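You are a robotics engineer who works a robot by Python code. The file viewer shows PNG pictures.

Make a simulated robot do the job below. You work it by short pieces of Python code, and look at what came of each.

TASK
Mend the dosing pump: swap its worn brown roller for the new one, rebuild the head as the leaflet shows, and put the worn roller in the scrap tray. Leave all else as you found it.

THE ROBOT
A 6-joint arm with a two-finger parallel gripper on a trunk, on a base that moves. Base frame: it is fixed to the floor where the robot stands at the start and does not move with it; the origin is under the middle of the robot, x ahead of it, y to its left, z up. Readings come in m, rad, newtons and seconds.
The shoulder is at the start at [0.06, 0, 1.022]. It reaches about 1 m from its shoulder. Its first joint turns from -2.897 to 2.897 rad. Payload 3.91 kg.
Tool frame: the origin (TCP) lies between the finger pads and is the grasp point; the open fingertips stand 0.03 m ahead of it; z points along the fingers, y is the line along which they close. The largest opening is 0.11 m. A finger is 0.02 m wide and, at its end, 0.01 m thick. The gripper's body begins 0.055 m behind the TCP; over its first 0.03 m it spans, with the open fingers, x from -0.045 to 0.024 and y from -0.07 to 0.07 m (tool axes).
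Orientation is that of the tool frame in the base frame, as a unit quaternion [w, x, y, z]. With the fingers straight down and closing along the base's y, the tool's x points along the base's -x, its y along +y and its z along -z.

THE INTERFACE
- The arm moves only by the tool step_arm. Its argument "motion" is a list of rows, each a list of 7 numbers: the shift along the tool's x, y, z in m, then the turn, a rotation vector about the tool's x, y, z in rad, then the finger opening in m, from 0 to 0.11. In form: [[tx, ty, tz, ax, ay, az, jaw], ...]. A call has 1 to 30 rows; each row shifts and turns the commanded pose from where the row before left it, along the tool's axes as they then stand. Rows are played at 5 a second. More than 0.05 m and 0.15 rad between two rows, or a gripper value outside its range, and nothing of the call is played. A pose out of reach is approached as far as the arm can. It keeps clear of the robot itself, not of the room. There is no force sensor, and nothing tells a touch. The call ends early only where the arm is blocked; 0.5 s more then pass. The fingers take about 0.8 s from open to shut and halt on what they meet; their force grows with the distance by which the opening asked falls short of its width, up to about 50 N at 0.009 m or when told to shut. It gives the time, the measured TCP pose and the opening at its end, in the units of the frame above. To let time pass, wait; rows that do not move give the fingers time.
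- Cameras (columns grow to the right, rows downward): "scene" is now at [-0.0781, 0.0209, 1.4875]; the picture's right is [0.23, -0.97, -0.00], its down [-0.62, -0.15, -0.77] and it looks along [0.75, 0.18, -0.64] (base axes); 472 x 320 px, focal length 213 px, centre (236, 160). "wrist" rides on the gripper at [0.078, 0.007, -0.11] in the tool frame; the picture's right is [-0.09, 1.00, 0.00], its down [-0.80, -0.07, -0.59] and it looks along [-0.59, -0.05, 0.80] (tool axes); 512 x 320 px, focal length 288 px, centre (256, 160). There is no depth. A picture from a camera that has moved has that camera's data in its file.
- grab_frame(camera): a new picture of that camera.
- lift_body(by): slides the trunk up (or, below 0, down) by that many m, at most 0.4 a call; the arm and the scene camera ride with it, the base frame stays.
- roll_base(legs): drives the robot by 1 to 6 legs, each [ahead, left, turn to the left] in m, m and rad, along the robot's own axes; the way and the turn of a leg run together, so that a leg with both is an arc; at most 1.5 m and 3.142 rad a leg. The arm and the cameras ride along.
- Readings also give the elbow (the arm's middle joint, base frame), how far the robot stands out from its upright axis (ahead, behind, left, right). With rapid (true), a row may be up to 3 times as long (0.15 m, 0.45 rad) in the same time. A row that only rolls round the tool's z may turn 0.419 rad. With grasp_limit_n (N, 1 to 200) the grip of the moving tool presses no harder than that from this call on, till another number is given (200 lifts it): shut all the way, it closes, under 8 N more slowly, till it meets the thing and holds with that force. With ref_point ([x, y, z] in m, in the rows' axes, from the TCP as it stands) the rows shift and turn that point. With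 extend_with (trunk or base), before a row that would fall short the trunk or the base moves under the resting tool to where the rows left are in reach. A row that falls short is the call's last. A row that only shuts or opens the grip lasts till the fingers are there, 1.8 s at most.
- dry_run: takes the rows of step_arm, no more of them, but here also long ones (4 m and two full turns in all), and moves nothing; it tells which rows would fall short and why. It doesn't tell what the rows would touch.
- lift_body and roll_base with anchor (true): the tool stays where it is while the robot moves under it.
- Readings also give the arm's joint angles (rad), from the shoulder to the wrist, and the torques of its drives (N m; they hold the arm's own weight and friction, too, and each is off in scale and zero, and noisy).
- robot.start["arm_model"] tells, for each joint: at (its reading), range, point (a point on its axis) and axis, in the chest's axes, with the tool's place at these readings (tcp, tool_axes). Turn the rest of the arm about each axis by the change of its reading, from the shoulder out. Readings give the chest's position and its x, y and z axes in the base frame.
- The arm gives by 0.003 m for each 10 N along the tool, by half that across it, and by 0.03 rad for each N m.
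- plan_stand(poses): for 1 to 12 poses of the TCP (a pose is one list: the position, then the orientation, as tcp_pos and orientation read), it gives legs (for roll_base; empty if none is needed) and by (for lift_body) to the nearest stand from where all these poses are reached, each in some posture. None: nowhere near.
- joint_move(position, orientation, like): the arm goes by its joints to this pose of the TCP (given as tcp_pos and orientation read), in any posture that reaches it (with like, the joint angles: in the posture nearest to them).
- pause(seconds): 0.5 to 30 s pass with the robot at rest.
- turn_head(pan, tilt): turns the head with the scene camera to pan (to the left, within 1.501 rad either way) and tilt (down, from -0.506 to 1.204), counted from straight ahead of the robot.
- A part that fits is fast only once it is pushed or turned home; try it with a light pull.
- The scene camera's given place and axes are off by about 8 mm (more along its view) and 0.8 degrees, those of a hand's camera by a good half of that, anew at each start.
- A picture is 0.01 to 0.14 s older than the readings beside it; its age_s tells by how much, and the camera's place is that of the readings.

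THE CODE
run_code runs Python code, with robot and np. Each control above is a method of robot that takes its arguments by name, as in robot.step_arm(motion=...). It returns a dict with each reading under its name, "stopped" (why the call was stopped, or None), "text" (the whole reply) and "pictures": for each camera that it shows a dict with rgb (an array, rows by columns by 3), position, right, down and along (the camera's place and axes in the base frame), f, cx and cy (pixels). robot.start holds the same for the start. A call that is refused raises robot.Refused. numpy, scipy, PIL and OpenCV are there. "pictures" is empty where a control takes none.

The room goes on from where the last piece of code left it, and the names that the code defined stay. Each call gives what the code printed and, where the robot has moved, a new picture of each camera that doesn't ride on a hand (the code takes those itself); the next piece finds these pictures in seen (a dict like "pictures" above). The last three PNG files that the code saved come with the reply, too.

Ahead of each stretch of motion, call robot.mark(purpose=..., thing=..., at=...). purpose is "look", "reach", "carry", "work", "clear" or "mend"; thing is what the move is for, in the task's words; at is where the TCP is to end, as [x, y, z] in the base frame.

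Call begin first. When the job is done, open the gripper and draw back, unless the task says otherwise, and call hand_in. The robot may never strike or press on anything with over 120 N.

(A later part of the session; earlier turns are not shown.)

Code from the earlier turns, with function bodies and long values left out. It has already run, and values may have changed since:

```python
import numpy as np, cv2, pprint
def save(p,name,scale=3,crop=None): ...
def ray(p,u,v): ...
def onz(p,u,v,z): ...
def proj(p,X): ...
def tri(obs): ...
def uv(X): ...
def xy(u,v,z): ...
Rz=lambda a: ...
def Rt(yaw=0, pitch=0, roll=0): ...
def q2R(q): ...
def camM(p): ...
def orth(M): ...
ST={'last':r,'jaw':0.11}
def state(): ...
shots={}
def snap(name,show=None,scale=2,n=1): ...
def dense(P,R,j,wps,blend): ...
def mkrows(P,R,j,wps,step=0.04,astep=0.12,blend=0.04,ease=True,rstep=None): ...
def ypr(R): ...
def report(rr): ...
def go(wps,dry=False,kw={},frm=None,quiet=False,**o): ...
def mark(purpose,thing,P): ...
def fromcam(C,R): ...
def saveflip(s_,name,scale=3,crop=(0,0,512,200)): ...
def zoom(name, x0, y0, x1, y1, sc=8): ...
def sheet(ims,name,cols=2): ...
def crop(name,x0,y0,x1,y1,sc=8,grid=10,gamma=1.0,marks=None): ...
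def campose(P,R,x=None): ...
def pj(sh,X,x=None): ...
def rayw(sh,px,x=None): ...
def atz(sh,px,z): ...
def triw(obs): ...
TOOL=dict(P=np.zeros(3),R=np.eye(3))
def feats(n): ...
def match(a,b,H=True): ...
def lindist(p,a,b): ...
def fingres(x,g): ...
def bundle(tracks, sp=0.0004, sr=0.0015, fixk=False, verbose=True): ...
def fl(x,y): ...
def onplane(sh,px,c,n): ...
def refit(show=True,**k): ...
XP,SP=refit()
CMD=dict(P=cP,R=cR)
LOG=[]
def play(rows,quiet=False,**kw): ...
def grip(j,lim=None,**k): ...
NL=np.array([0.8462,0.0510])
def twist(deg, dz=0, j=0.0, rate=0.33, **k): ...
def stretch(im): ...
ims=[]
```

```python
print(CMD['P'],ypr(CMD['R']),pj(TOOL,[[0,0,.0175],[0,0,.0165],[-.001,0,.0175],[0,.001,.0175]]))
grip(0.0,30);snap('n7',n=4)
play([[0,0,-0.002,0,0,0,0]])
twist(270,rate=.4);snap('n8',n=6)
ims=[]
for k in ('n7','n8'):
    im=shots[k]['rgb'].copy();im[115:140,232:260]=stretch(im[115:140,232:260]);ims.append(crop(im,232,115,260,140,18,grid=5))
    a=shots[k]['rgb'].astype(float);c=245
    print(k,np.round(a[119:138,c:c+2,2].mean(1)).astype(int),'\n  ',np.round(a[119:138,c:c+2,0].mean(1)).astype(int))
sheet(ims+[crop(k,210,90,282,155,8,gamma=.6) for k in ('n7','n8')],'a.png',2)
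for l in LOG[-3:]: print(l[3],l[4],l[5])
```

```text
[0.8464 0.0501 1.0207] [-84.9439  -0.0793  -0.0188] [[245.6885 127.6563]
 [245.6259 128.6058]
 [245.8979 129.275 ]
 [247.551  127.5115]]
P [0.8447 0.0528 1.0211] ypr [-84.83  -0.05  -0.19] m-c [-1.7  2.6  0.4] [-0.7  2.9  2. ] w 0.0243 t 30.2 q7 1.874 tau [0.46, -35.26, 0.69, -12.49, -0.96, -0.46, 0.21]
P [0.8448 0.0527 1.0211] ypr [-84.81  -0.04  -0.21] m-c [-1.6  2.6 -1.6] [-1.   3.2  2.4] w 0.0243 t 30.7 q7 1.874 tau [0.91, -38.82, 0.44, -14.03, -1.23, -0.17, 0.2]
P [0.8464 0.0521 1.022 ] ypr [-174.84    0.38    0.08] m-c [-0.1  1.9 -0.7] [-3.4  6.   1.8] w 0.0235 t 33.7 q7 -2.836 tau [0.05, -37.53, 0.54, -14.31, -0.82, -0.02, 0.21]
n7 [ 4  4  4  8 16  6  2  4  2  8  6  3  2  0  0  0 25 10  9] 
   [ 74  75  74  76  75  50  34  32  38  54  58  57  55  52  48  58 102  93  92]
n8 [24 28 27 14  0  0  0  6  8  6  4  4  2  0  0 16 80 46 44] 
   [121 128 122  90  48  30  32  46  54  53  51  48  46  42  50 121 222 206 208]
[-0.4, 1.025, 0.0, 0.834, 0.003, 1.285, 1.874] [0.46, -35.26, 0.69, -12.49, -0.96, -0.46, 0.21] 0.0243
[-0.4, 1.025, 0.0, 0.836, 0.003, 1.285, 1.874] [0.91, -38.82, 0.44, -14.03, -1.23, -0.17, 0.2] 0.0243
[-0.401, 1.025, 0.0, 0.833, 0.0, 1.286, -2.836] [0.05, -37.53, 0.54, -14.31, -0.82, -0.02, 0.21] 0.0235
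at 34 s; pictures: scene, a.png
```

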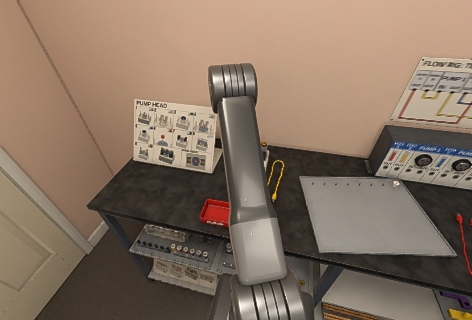

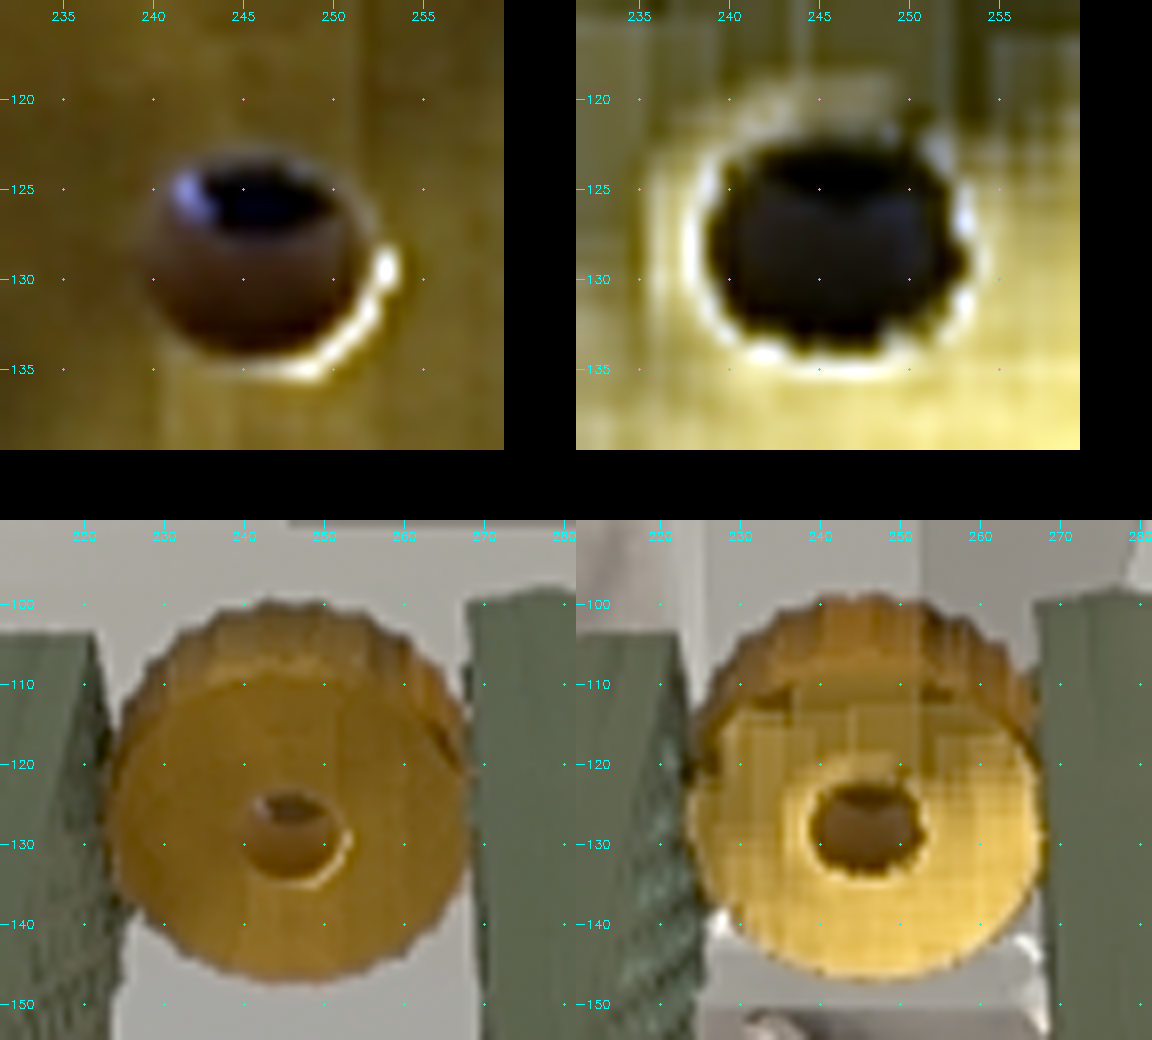

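```python
play([[0,0,-0.0025,0,0,0,0]]);snap('n9',n=6)
ims=[]
for k in ('n8','n9'):
    im=shots[k]['rgb'].copy();im[115:140,232:260]=stretch(im[115:140,232:260]);ims.append(crop(im,232,115,260,140,18,grid=5))
sheet(ims+[crop(k,170,0,330,155,4,gamma=.8) for k in ('n8','n9')],'a.png',2)
print(LOG[-1][3])
```

```text
P [0.8464 0.0521 1.022 ] ypr [-174.92    0.38    0.08] m-c [-0.1  1.9 -3.2] [-3.3  6.   0.4] w 0.0235 t 34.1 q7 -2.834 tau [0.49, -41.87, 0.68, -15.38, -1.27, -0.42, 0.31]
[-0.401, 1.023, 0.0, 0.834, 0.002, 1.286, -2.834]
at 34 s; pictures: scene, a.png
```

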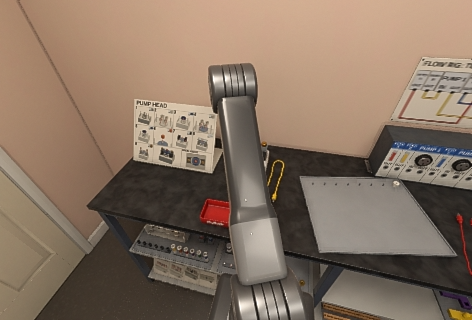

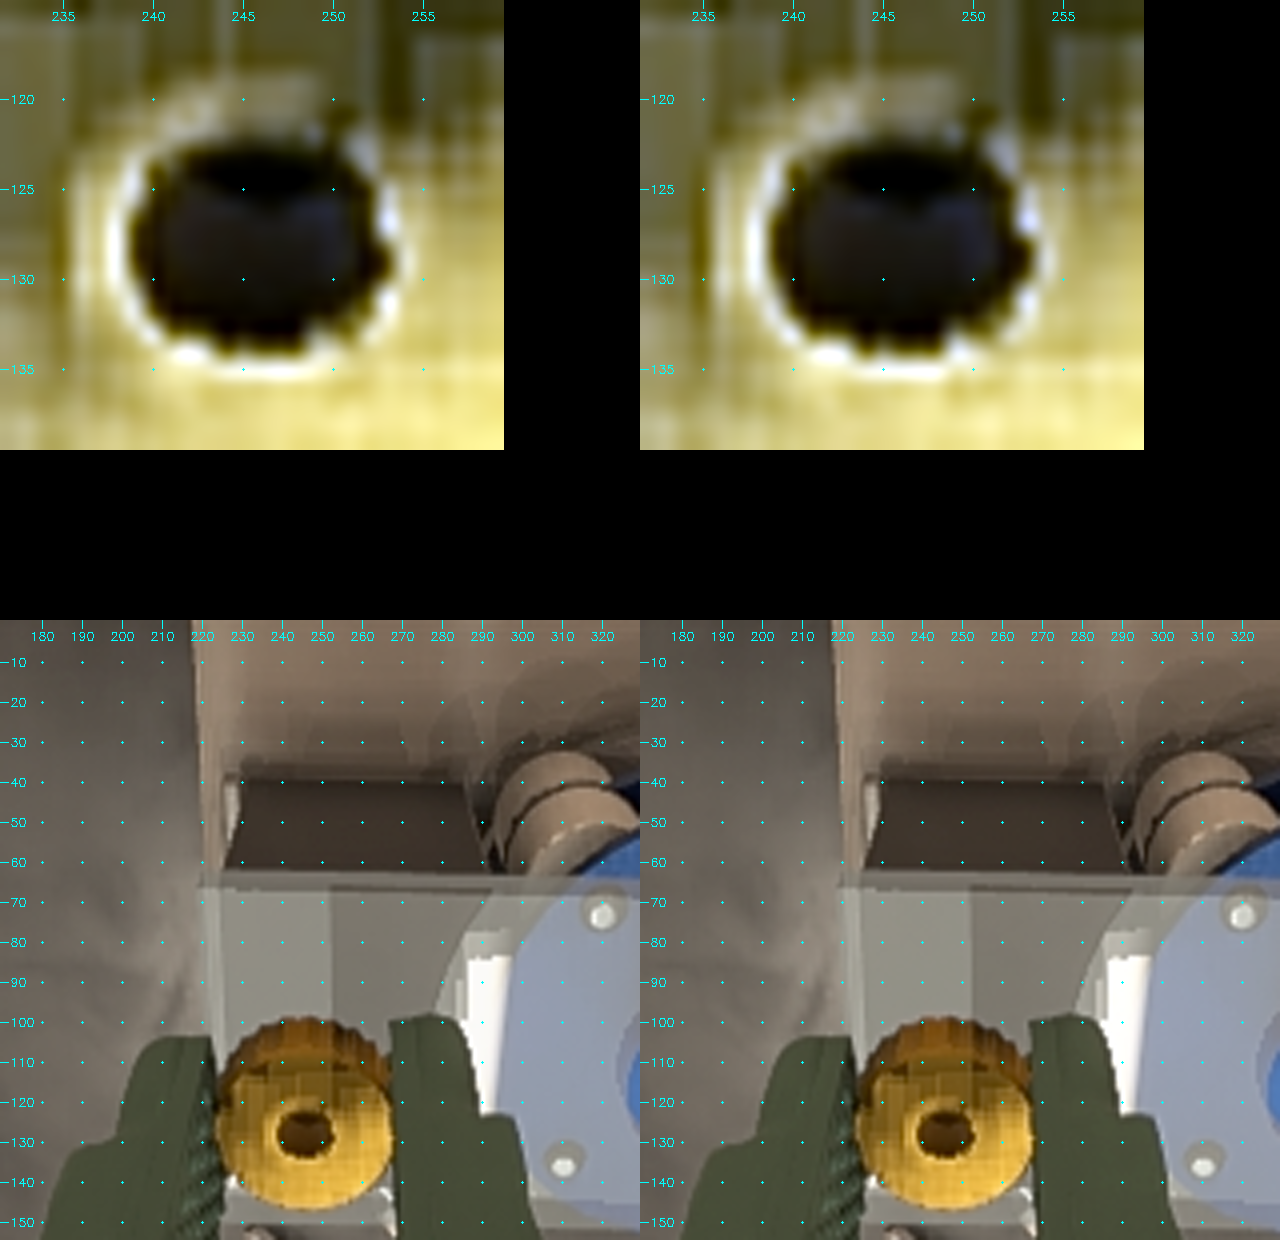

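```python
def rollrows(deg,j,rate=0.41):
    a=np.radians(deg);n=int(np.ceil(abs(a)/rate))+1
    wg=np.ones(n)
    if n>=3: wg[0]=.5;wg[-1]=.5
    wg/=wg.sum()
    return [[0,0,0,0,0,float(-a*x),j] for x in wg]
def bore(names):
    ims=[]
    for k in names:
        im=shots[k]['rgb'].copy();im[115:140,232:260]=stretch(im[115:140,232:260]);ims.append(crop(im,232,115,260,140,18,grid=5))
    return ims
def unscrew_stroke(down,deg=270,pull=0.003,name='s'):
    play([[0,0,down,0,0,0,0],[0,0,0,0,0,0,0.036]]+rollrows(-deg,0.036)+[[0,0,0,0,0,0,0]],grasp_limit_n=30)
    snap(name+'a',n=4)
    play([[0,0,-pull,0,0,0,0]]+rollrows(deg,0))
    snap(name+'b',n=4)
    sheet(bore([name+'a',name+'b'])+[crop(k,170,0,330,155,4,gamma=.8) for k in (name+'a',name+'b')],'a.png',2)
unscrew_stroke(0.0035,name='s3')
```

```text
P [0.8464 0.0519 1.0212] ypr [-85.05  -0.02  -0.15] m-c [ 0.   1.7 -0.5] [-1.3  2.2 -1.9] w 0.0235 t 39.0 q7 1.878 tau [0.89, -34.96, 1.07, -12.69, -0.94, -1.12, 0.23]
P [0.8452 0.0515 1.0228] ypr [-174.77    0.68    0.14] m-c [-1.2  1.4 -1.9] [-4.8 11.2  3.1] w 0.0235 t 42.2 q7 -2.838 tau [1.11, -41.75, 0.62, -17.36, -1.64, -1.35, 0.29]
at 42 s; pictures: scene, a.png
```

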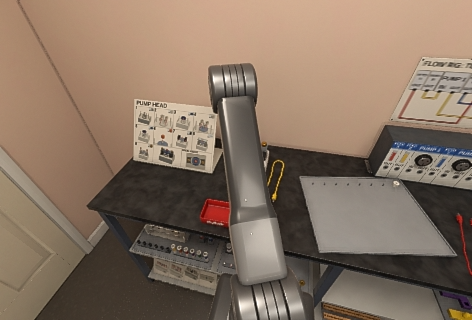

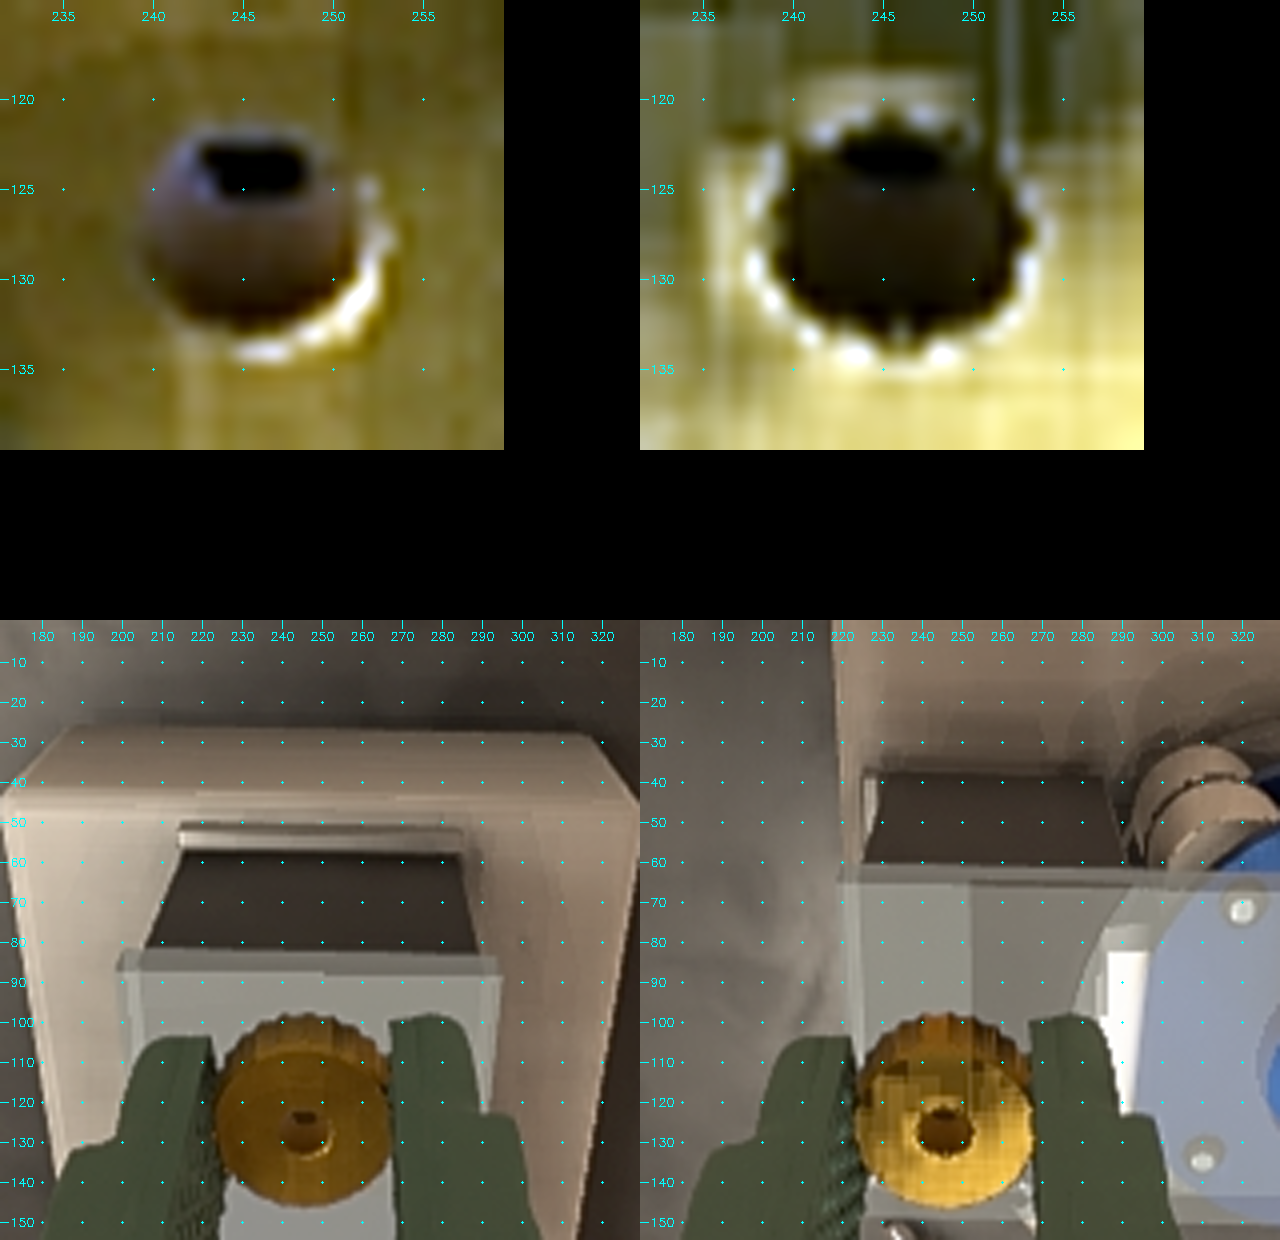

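```python
snap('s3b',n=10)
rr=robot.pause(seconds=3);ST['last']=rr;print(rr['tcp_pos'],rr['joint torques'])
snap('s3c',n=10)
def shift(a,b,box):
    x0,y0,x1,y1=box
    A=cv2.cvtColor(shots[a]['rgb'],cv2.COLOR_RGB2GRAY).astype(np.float32);Bb=cv2.cvtColor(shots[b]['rgb'],cv2.COLOR_RGB2GRAY).astype(np.float32)
    W=np.array([[1,0,x0],[0,1,y0]],np.float32)
    try:
        cc,W=cv2.findTransformECC(A[y0:y1,x0:x1],Bb,W,cv2.MOTION_TRANSLATION,(3,100,1e-6),None,3)
    except Exception as e: return None
    return np.round(W[:,2]-[x0,y0],2),round(cc,3)
for a,b in [('s3b','s3c'),('n9','s3b'),('n8','n9')]:
    print(a,b,[shift(a,b,bx) for bx in [(310,63,332,84),(300,125,320,146),(215,52,240,75),(290,25,325,55),(228,96,264,112),(230,138,262,150)]])
for a,b in [('n7','s3a')]:
    print(a,b,[shift(a,b,bx) for bx in [(192,76,215,96),(280,76,302,96),(208,44,230,64),(275,44,295,64),(228,96,264,112),(230,138,262,150)]])
```

```text
[0.8141, 0.2331, 1.0228] [0.96, -41.79, 0.89, -17.74, -1.61, -1.18, 0.21]
s3b s3c [(array([0.08, 0.21]), 0.996), (array([0.07, 0.08]), 0.987), (array([ 0.14, -0.03]), 1.0), (array([0.16, 0.24]), 0.994), (array([0.02, 0.02]), 0.996), (array([-0.12, -0.08]), 0.992)]
n9 s3b [(array([ 0.03, -1.3 ]), 0.994), (array([ 0.03, -1.32]), 0.979), (array([-0.18, -1.6 ]), 0.997), (array([-0.19, -1.6 ]), 0.99), (array([-0.12, -0.76]), 0.993), (array([-0.37, -0.64]), 0.98)]
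n8 n9 [(array([0.  , 0.08]), 0.997), (array([ 0.08, -0.03]), 0.989), (array([0.01, 0.02]), 1.0), (array([-0.06,  0.04]), 0.999), (array([-0.02,  0.06]), 0.994), (array([-0.07, -0.03]), 0.998)]
n7 s3a [(array([-0.29, -1.73]), 0.998), (array([-0.35, -2.26]), 0.996), (array([-0.53, -1.43]), 0.99), (array([ 0.57, -1.57]), 0.989), (array([-0.25, -1.62]), 0.977), (array([-0.37, -1.46]), 0.993)]
at 45 s; pictures: scene
```

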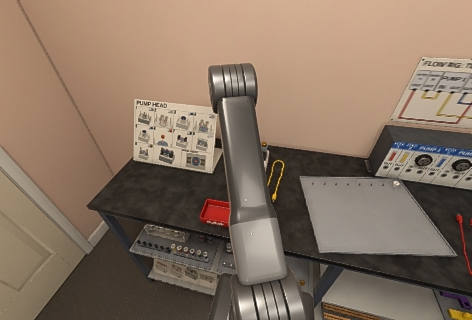

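```python
def pullN(rr,ref=(-34.3,-11.8)):
    t=rr['joint torques'];a=np.array([.66,.40]);d=np.array([ref[0]-t[1],ref[1]-t[3]])
    return a@d/(a@a)
def unscrew(down,deg=270,pull=0.003,name='s',first=False):
    if not first:
        play([[0,0,down,0,0,0,0],[0,0,0,0,0,0,0.034]]+rollrows(-deg,0.034)+[[0,0,0,0,0,0,0]],grasp_limit_n=30,quiet=True)
    snap(name+'a',n=3)
    rr=play([[0,0,-pull,0,0,0,0]]+rollrows(deg,0))
    snap(name+'b',n=3)
    return rr
prev='s3b'
for k in range(4,7):
    rr=unscrew(0.0022,name=f's{k}')
    print(k,'pull',round(pullN(rr),1),[shift(prev,f's{k}b',bx) for bx in [(310,60,332,82),(300,123,320,144),(228,96,264,112)]]);prev=f's{k}b'
    if pullN(rr)<3.5: break
sheet(bore([f's{k}a',prev])+[crop(n_,170,0,330,155,4,gamma=.8) for n_ in (f's{k}a',prev)],'a.png',2)
```

```text
P [0.8462 0.0521 1.023 ] ypr [-174.89    0.37    0.18] m-c [-0.3  2.  -2.5] [-5.   5.7  0.9] w 0.0235 t 53.1 q7 -2.834 tau [-0.34, -40.81, 0.58, -16.0, -0.66, -0.99, 0.23]
4 pull 10.0 [(array([-0.37,  0.21]), 0.998), (array([-0.01, -0.2 ]), 0.982), (array([0.09, 0.64]), 0.991)]
P [0.8461 0.052  1.0264] ypr [-174.78    0.56   -0.09] m-c [-0.4  1.9  0.1] [-0.6  9.3  2.9] w 0.0235 t 61.0 q7 -2.84 tau [0.47, -35.35, 0.62, -11.72, -0.83, -0.25, 0.24]
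5 pull 1.1 [(array([-0.78, -1.1 ]), 0.997), (array([-0.41, -2.01]), 0.973), (array([-0.13, -0.71]), 0.992)]
at 61 s; pictures: scene, a.png
```

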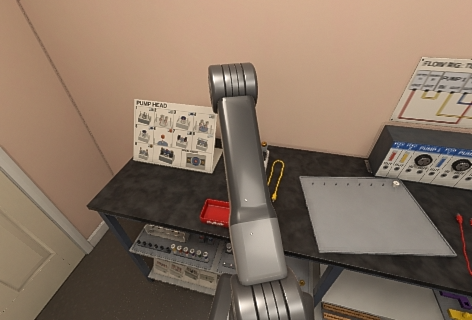

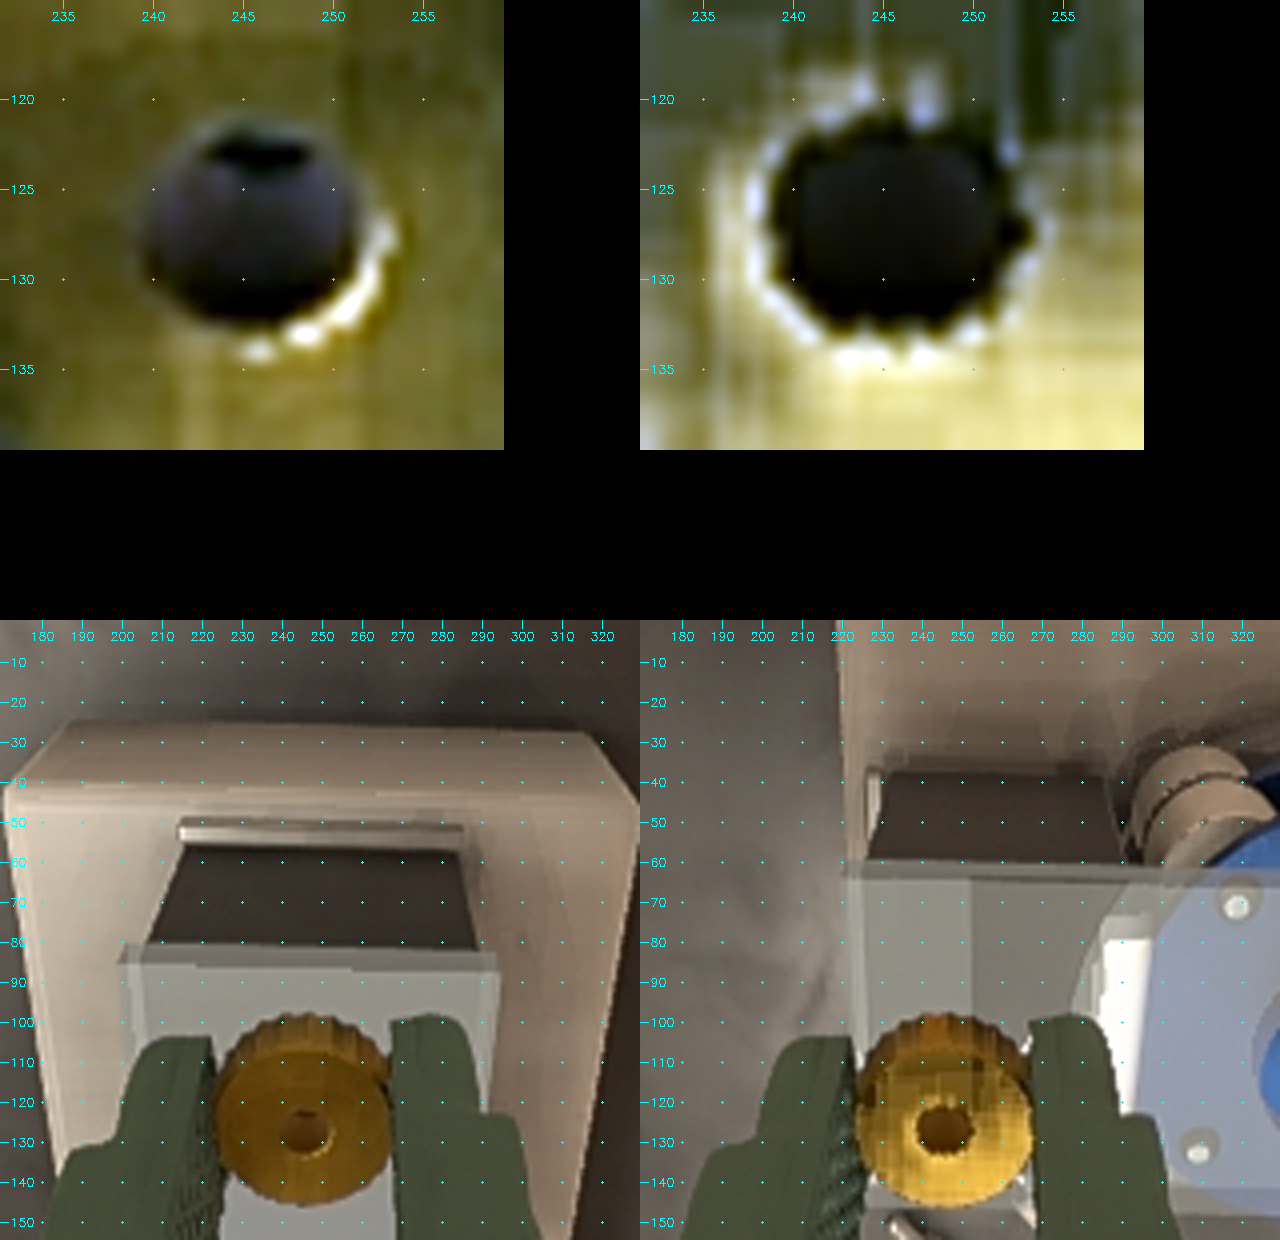

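```python
sheet([crop('w2',125,115,360,200,6,gamma=.9)],'a.png',1)
for z in (0.857,0.8646):
    print(z,[atz('w2',p,z) for p in [(348,152),(0,23),(317,138),(288.5,145),(261,151),(234.5,157.5),(209,164),(184,169.5),(159.5,174.5)]])
    print('  ',atz('w1',(285.5,76),z),atz('w0',(291,101),z))
print(triw([('w1',(285.5,76)),('w0',(291,101))]))
print(CMD['P'],ypr(CMD['R']))
```

```text
0.857 [array([ 0.812 , -0.2488,  0.857 ]), array([ 0.5453, -0.7499,  0.857 ]), array([ 0.7763, -0.3061,  0.857 ]), array([ 0.7864, -0.3567,  0.857 ]), array([ 0.7949, -0.4071,  0.857 ]), array([ 0.8049, -0.4574,  0.857 ]), array([ 0.8154, -0.5076,  0.857 ]), array([ 0.824, -0.558,  0.857]), array([ 0.8317, -0.6085,  0.857 ])]
   [ 0.4642 -0.3152  0.857 ] [ 0.4646 -0.3134  0.857 ]
0.8646 [array([ 0.8065, -0.2512,  0.8646]), array([ 0.5444, -0.7435,  0.8646]), array([ 0.7714, -0.3075,  0.8646]), array([ 0.7813, -0.3572,  0.8646]), array([ 0.7896, -0.4067,  0.8646]), array([ 0.7995, -0.4561,  0.8646]), array([ 0.8098, -0.5054,  0.8646]), array([ 0.8183, -0.5549,  0.8646]), array([ 0.8258, -0.6046,  0.8646])]
   [ 0.4613 -0.3151  0.8646] [ 0.461  -0.3132  0.8646]
(array([ 0.4628, -0.3142,  0.8608]), [[0.6, -0.2], [-0.7, 0.2]])
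[0.8465 0.0501 1.0263] [-174.9439    0.0188   -0.0793]
at 61 s; pictures: a.png
```

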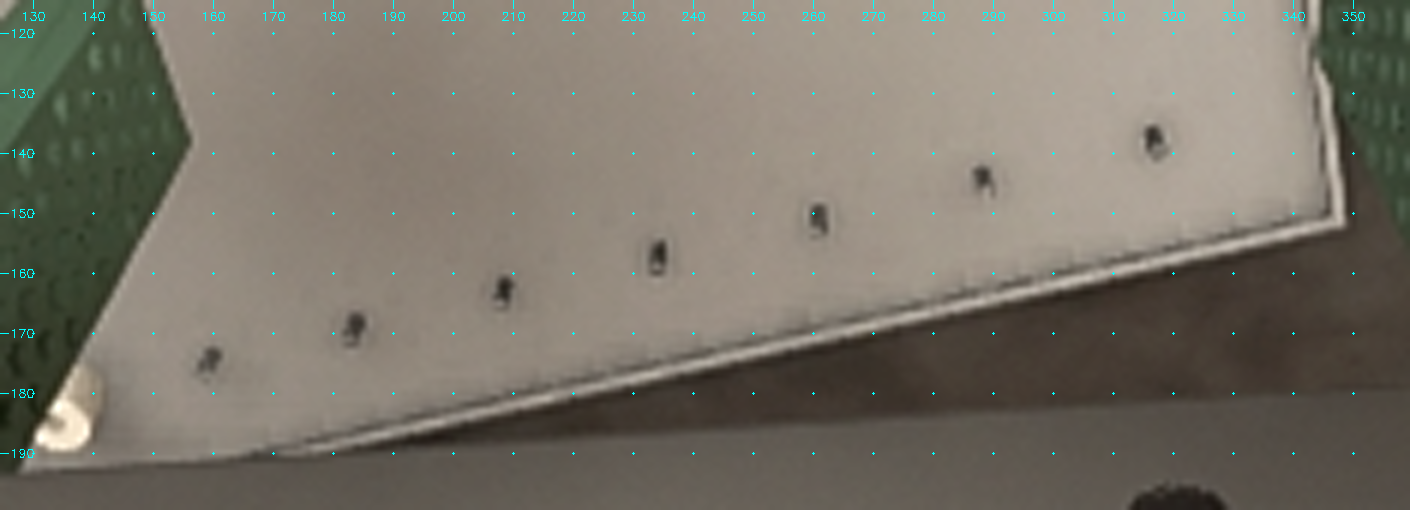

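```python
CMD['P']=CMD['P']+np.array([-0.0005,0.0018,0.0003])
ty=np.radians(10.6)
def T(a,b): return np.array([0.8065,-0.251])+a*np.array([np.sin(ty),-np.cos(ty)])+b*np.array([-np.cos(ty),-np.sin(ty)])
def go(wps,dry=False,kw={},quiet=False,pre=[],post=[],**o):
    j=pre[-1][6] if pre else ST['jaw']
    rows=pre+mkrows(CMD['P'],CMD['R'],j,wps,**o)+post
    if dry:
        print(len(rows),robot.dry_run(motion=rows[:30])['text']); return
    return play(rows,quiet=quiet,**kw)
_snap=snap
def snap(name,show=None,scale=2,n=3):
    s_=_snap(name,show,scale,n);s_['Pm']=s_['P'].copy();s_['Pc']=CMD['P'].copy();s_['Rc']=CMD['R'].copy();return s_
SPOT={'nutL':T(.19,.225),'nutR':T(.25,.225),'shoeL':T(.05,.225),'shoeR':T(.12,.225),'cover':T(.11,.29),'cap':T(.23,.15),'disc1':T(.15,.15),'disc2':T(.06,.15)}
NL=CMD['P'][:2].copy();print(NL,SPOT)
p=SPOT['nutL']
wps=[([*NL,1.075],Rt(185)),([0.77,-0.18,1.085],Rt(100)),([*p,0.95],Rt(10))]
mark('carry','left brass nut',[*p,0.894])
go(wps,blend=[0.025,0.1],astep=0.145,dry=True)
go(wps,blend=[0.025,0.1],astep=0.145)
snap('t1','a.png',2.5);
```

```text
[0.846  0.0519] {'nutL': array([ 0.6203, -0.4791]), 'nutR': array([ 0.6313, -0.5381]), 'shoeL': array([ 0.5945, -0.3415]), 'shoeR': array([ 0.6074, -0.4103]), 'cover': array([ 0.5417, -0.4125]), 'cap': array([ 0.7014, -0.5047]), 'disc1': array([ 0.6867, -0.426 ]), 'disc2': array([ 0.6701, -0.3376])}
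24 every row is in reach
P [ 0.6218 -0.4793  0.9492] ypr [ 9.96 -0.19 -0.04] m-c [ 1.6 -0.2 -0.8] [-1.3  3.2 -0.7] w 0.0235 t 66.8 q7 -0.71 tau [0.05, -28.71, 0.84, -8.03, -0.62, -0.1, 0.23]
at 67 s; pictures: scene, a.png
```

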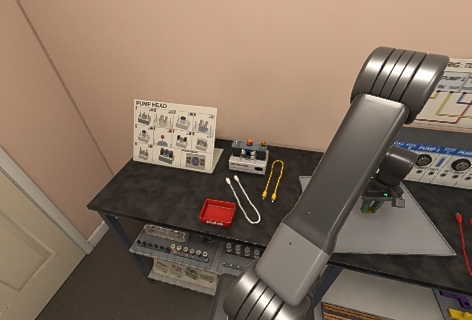

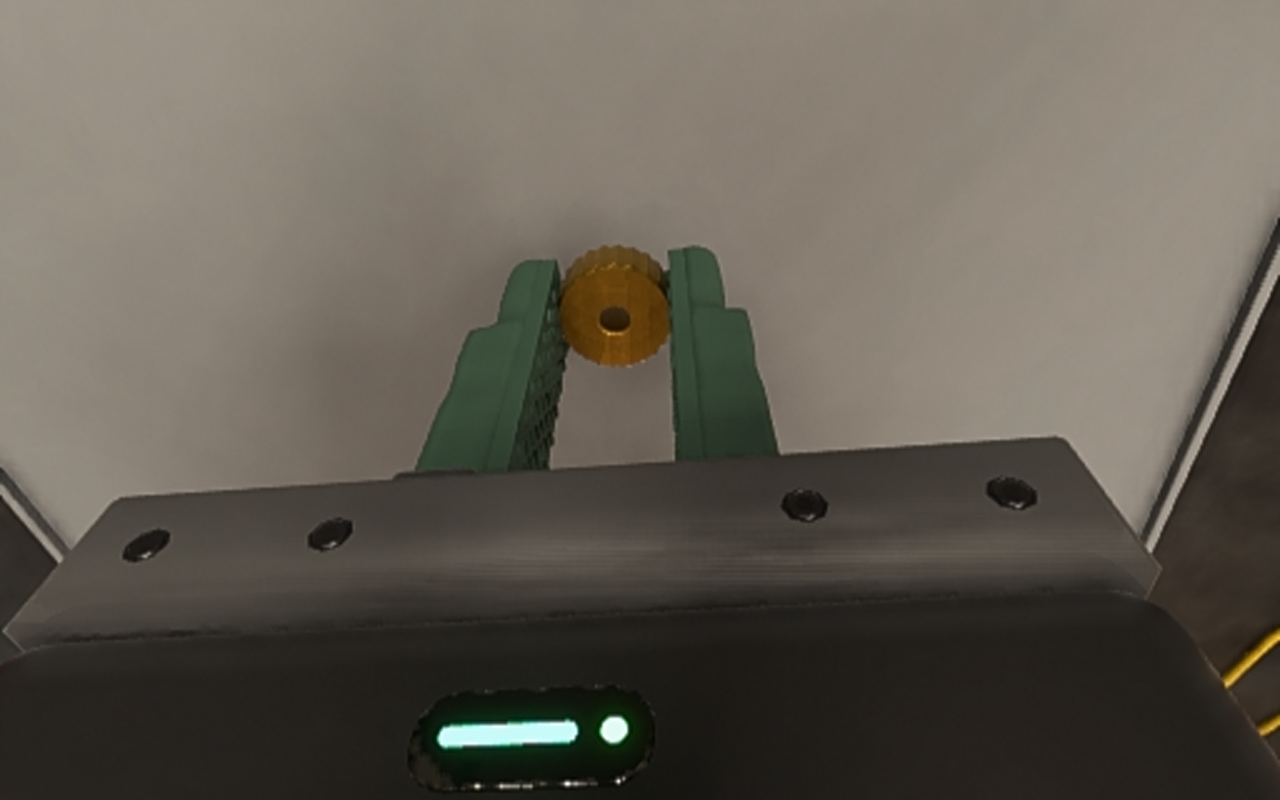

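```python
go([([*p,0.902],None)],step=0.02,quiet=True)
print(LOG[-1][0],LOG[-1][4])
go([([*p,0.893],None)],step=0.005,ease=False)
snap('t2');
sheet([crop(k,180,60,320,170,5,gamma=.8) for k in ('t1','t2')],'a.png',2)
```

```text
[ 0.62   -0.4788  0.9013] [0.09, -29.43, 0.35, -7.07, -0.6, -0.16, 0.17]
P [ 0.6204 -0.4802  0.9005] ypr [ 9.95  0.   -0.13] m-c [ 0.1 -1.   7.5] [-2.3 -0.5 -0.9] w 0.0235 t 68.7 q7 -0.714 tau [0.38, -18.13, 0.97, -3.47, -0.01, -0.56, 0.24]
at 69 s; pictures: scene, a.png
```

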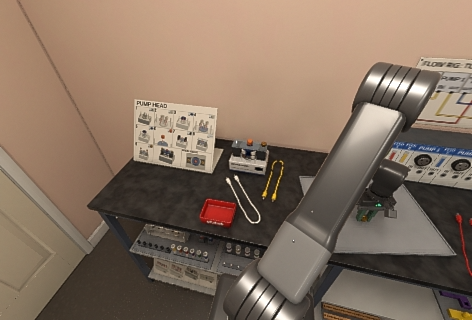

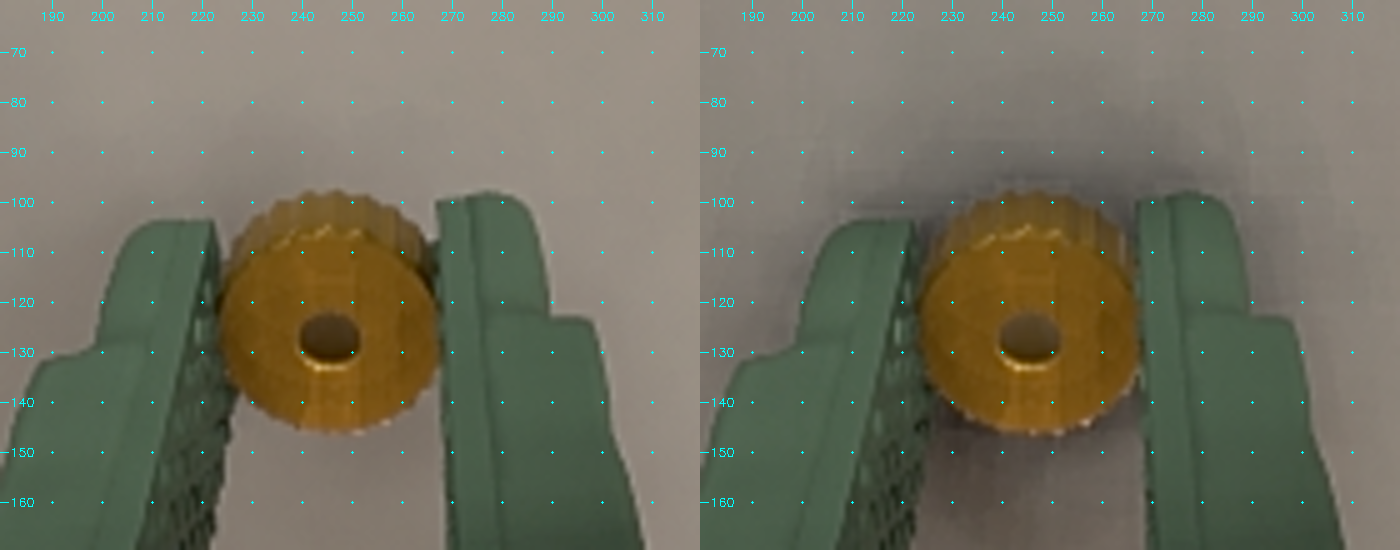

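```python
FLOOR=0.8657
HOME={'nutL':dict(tray=np.r_[p,0.9005],trayyaw=10)}
NR=np.array([0.8439,-0.0737])
mark('clear','left brass nut',[*p,0.95])
play([[0,0,-0.007,0,0,0,0],[0,0,0,0,0,0,0.04]]);snap('t3')
mark('reach','right brass nut',[*NR,1.0195])
go([([*p,0.97],None),([0.76,-0.23,1.08],Rt(-80)),([*NR,1.075],Rt(-145)),([*NR,1.05],Rt(-152))],blend=[0.04,0.08,0.02],astep=0.145)
snap('r0')
sheet([crop('t3',180,60,320,170,5,gamma=.8),crop('r0',170,40,330,180,5,gamma=.7,marks=[pj('r0',[*NR,1.0025])])],'a.png',2)
print(ST['last']['joint angles'])
```

```text
P [ 0.6203 -0.4805  0.9004] ypr [ 9.94 -0.05 -0.05] m-c [-0.  -1.4  0.4] [-0.9  0.6 -1.1] w 0.0405 t 69.6 q7 -0.714 tau [0.03, -29.95, 0.68, -6.62, -0.57, -0.17, 0.22]
P [ 0.8447 -0.0766  1.0498] ypr [-152.02    0.36    0.07] m-c [ 0.8 -2.9 -0.2] [-4.1  4.9 -0.3] w 0.0405 t 75.3 q7 2.868 tau [-0.62, -32.2, 0.86, -11.63, -0.79, -0.07, 0.16]
[-0.218, 0.93, 0.0, 0.937, -0.003, 1.276, 2.868]
at 75 s; pictures: scene, a.png
```

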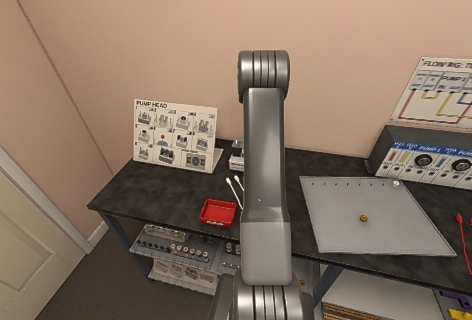

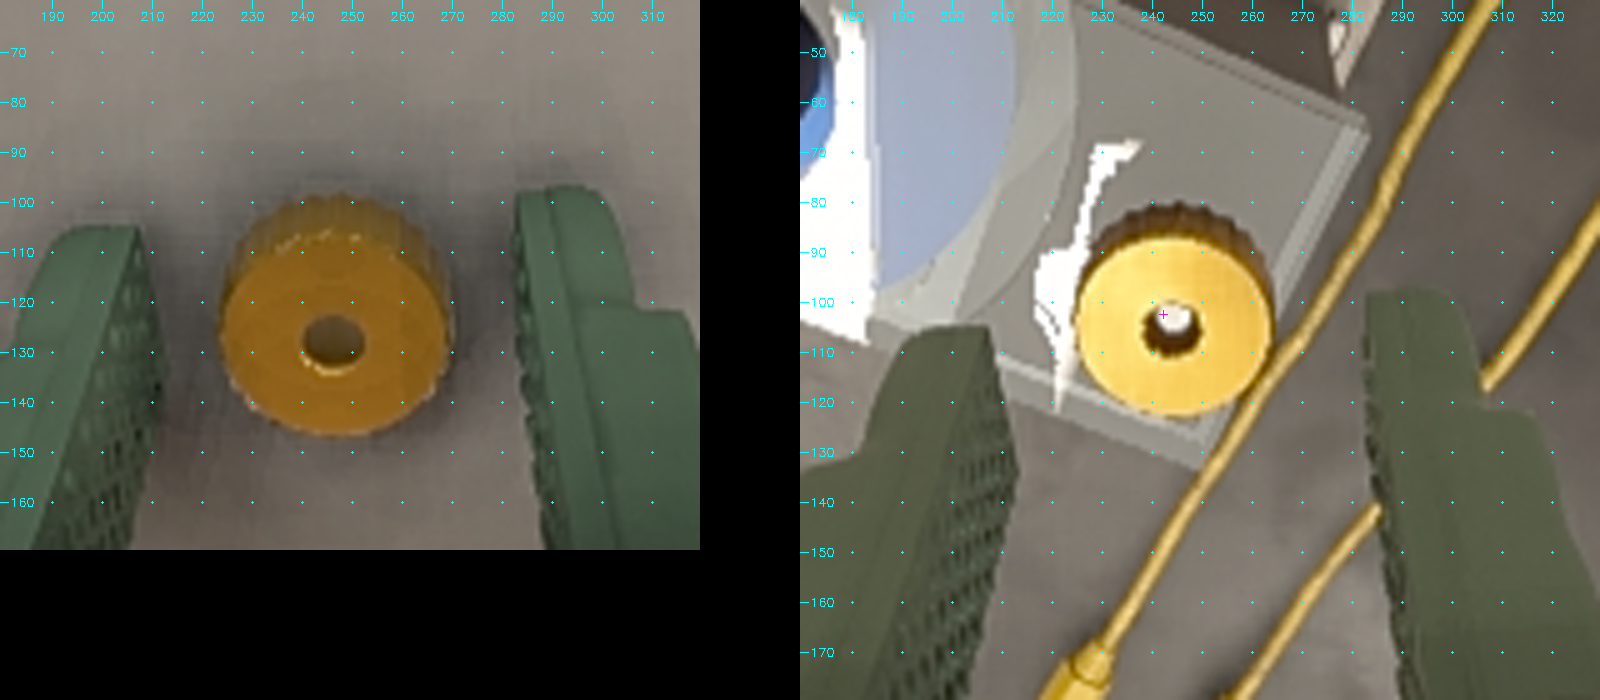

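```python
print(ST['last']['chest position'],ST['last']['chest axes'])
def rel(name,px,z):
    # offset of a seen point (at height z) from the TCP's plumb line at the fingertips, bench axes
    s_=shots[name];X=atz(s_,px,z);return X[:2]-(s_['P']+s_['R']@[0,0,.025])[:2]
d=rel('r0',(243.9,105.2),1.0025);print(d*1e3)
NR=CMD['P'][:2]+d*0.7
go([([*NR,1.0198],None,0.034)],step=0.015)
snap('r1')
sheet([crop('r1',190,70,310,170,7,gamma=.9,marks=[pj(TOOL,[0,0,.0173])])],'a.png',1)
print(ST['last']['chest position'],ST['last']['joint angles'])
```

```text
[0.1705, -0.1129, 1.1115] [[0.9772, 0.2123, -0.0018], [-0.2123, 0.9772, -0.0004], [0.0017, 0.0008, 1.0]]
[-2.1117  1.375 ]
P [ 0.8418 -0.0723  1.0195] ypr [-152.      0.09    0.21] m-c [-0.6  0.5 -0.3] [-3.9 -0.4 -0. ] w 0.0341 t 77.2 q7 2.871 tau [-0.27, -33.56, 0.68, -10.73, -0.8, -0.03, 0.26]
[0.1704, -0.1128, 1.1115] [-0.223, 0.956, 0.0, 0.977, -0.003, 1.204, 2.871]
at 77 s; pictures: scene, a.png
```

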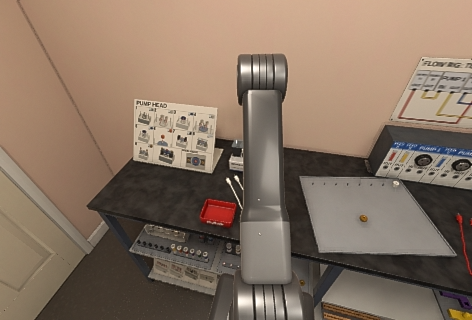

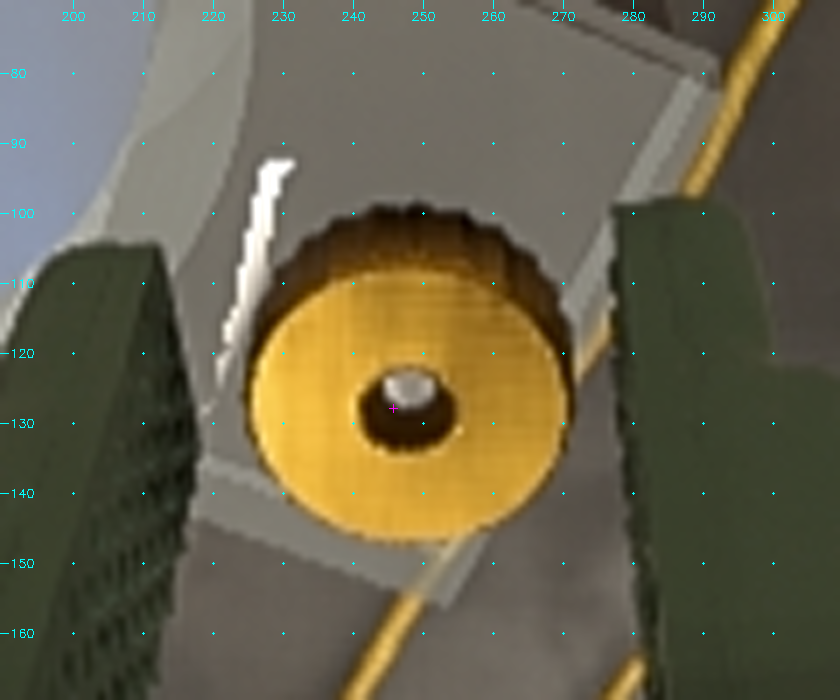

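```python
NR=NR+[0.0004,-0.0008]
mark('work','right brass nut',[*NR,1.026])
go([([*NR,1.0198],None,0.034)],post=[[0,0,0,0,0,0,0]],kw=dict(grasp_limit_n=30))
ref=(-33.2,-11.0)
for k in range(1,6):
    rr=unscrew(0.0021,deg=330,name=f'r{k}',first=(k==1))
    print(k,'pull',round(pullN(rr,ref),1))
    if pullN(rr,ref)<3.5: break
sheet(bore([f'r{k}a',f'r{k}b'])+[crop(n_,170,0,330,155,4,gamma=.8) for n_ in (f'r{k}a',f'r{k}b')],'a.png',2)
```

```text
P [ 0.8418 -0.0735  1.021 ] ypr [-151.96    0.1    -0.06] m-c [-1.   0.   1.2] [0.2 2.1 0.6] w 0.0235 t 78.4 q7 2.868 tau [-0.84, -33.71, 0.33, -10.98, -0.73, -0.3, 0.18]
P [ 0.843  -0.0733  1.0223] ypr [178.29   0.13   0.07] m-c [ 0.2  0.3 -0.5] [-1.1  2.4  5.1] w 0.0235 t 82.4 q7 -2.896 tau [0.1, -36.1, 1.06, -13.6, -0.72, -0.31, 0.2]
1 pull 5.0
P [ 0.8424 -0.0741  1.0229] ypr [177.94   0.16   0.19] m-c [-0.4 -0.6 -0.8] [-3.3  3.  -1. ] w 0.0233 t 91.2 q7 -2.889 tau [-0.21, -35.99, 1.09, -13.5, -0.94, -0.38, 0.18]
2 pull 4.8
P [ 0.8425 -0.0749  1.0236] ypr [178.15   0.15  -0.04] m-c [-0.3 -1.4 -1. ] [0.8 2.6 2.6] w 0.0231 t 100.0 q7 -2.894 tau [-0.19, -35.72, 0.81, -13.76, -0.86, -0.39, 0.25]
3 pull 4.6
P [ 0.8439 -0.0733  1.026 ] ypr [177.95   0.35   0.2 ] m-c [1.1 0.3 0.5] [-3.3  6.2 -0.8] w 0.0233 t 109.1 q7 -2.89 tau [0.15, -33.47, 0.23, -10.84, -0.64, -0.14, 0.2]
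4 pull 0.2
at 109 s; pictures: scene, a.png
```

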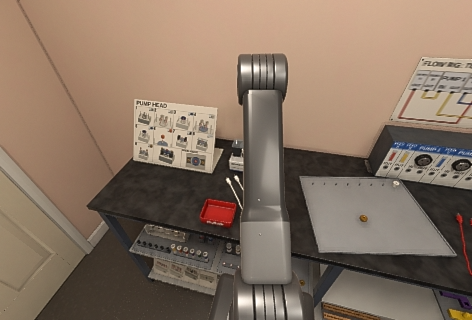

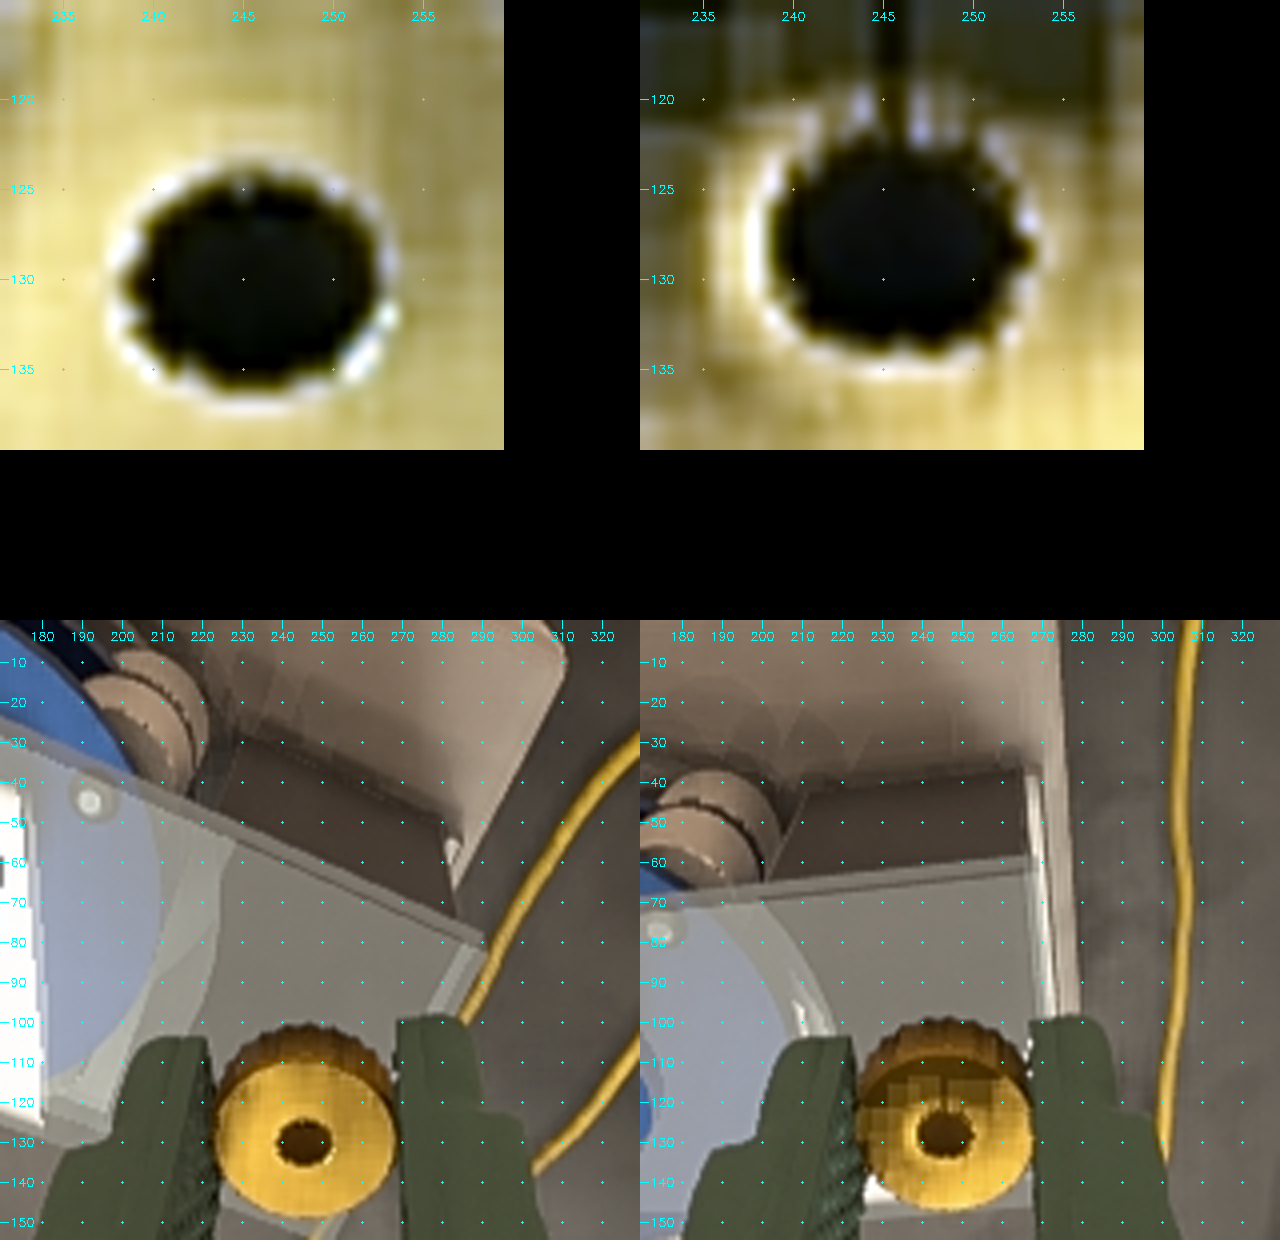

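```python
p=SPOT['nutR']
mark('carry','right brass nut',[*p,0.9005])
rr=play([[0,0,-0.005,0,0,0,0]])
assert pullN(rr,ref)<5
go([([*NR,1.075],Rt(178)),([0.77,-0.25,1.08],Rt(110)),([*p,0.96],Rt(45)),([*p,0.910],Rt(40))],blend=[0.025,0.1,0.03],astep=0.145,quiet=True)
go([([*p,0.9002],None)],step=0.006);snap('t4')
mark('clear','right brass nut',[*p,0.95])
grip(0.04);snap('t5')
HOME['nutR']=dict(tray=np.r_[p,0.9005],trayyaw=40)
sheet([crop(k,180,60,320,170,5,gamma=.8) for k in ('t4','t5')],'a.png',2)
```

```text
P [ 0.8421 -0.0742  1.0301] ypr [177.83   0.26   0.2 ] m-c [-0.7 -0.6 -0.4] [-3.3  4.7 -2.9] w 0.0233 t 109.6 q7 -2.887 tau [0.53, -32.2, 1.06, -11.49, -0.72, 0.04, 0.19]
P [ 0.6305 -0.54    0.9001] ypr [39.95  0.07  0.21] m-c [-0.8 -1.9 -0.1] [ 3.6  1.5 -0.9] w 0.0233 t 115.7 q7 -1.323 tau [-0.16, -31.22, 0.37, -8.25, -0.62, -0.03, 0.16]
P [ 0.6319 -0.5385  0.901 ] ypr [40.02 -0.02  0.28] m-c [ 0.6 -0.4  0.8] [3.5 3.5 0.4] w 0.0402 t 116.2 q7 -1.321 tau [0.37, -31.75, 0.45, -8.14, -0.57, 0.01, 0.12]
at 116 s; pictures: scene, a.png
```

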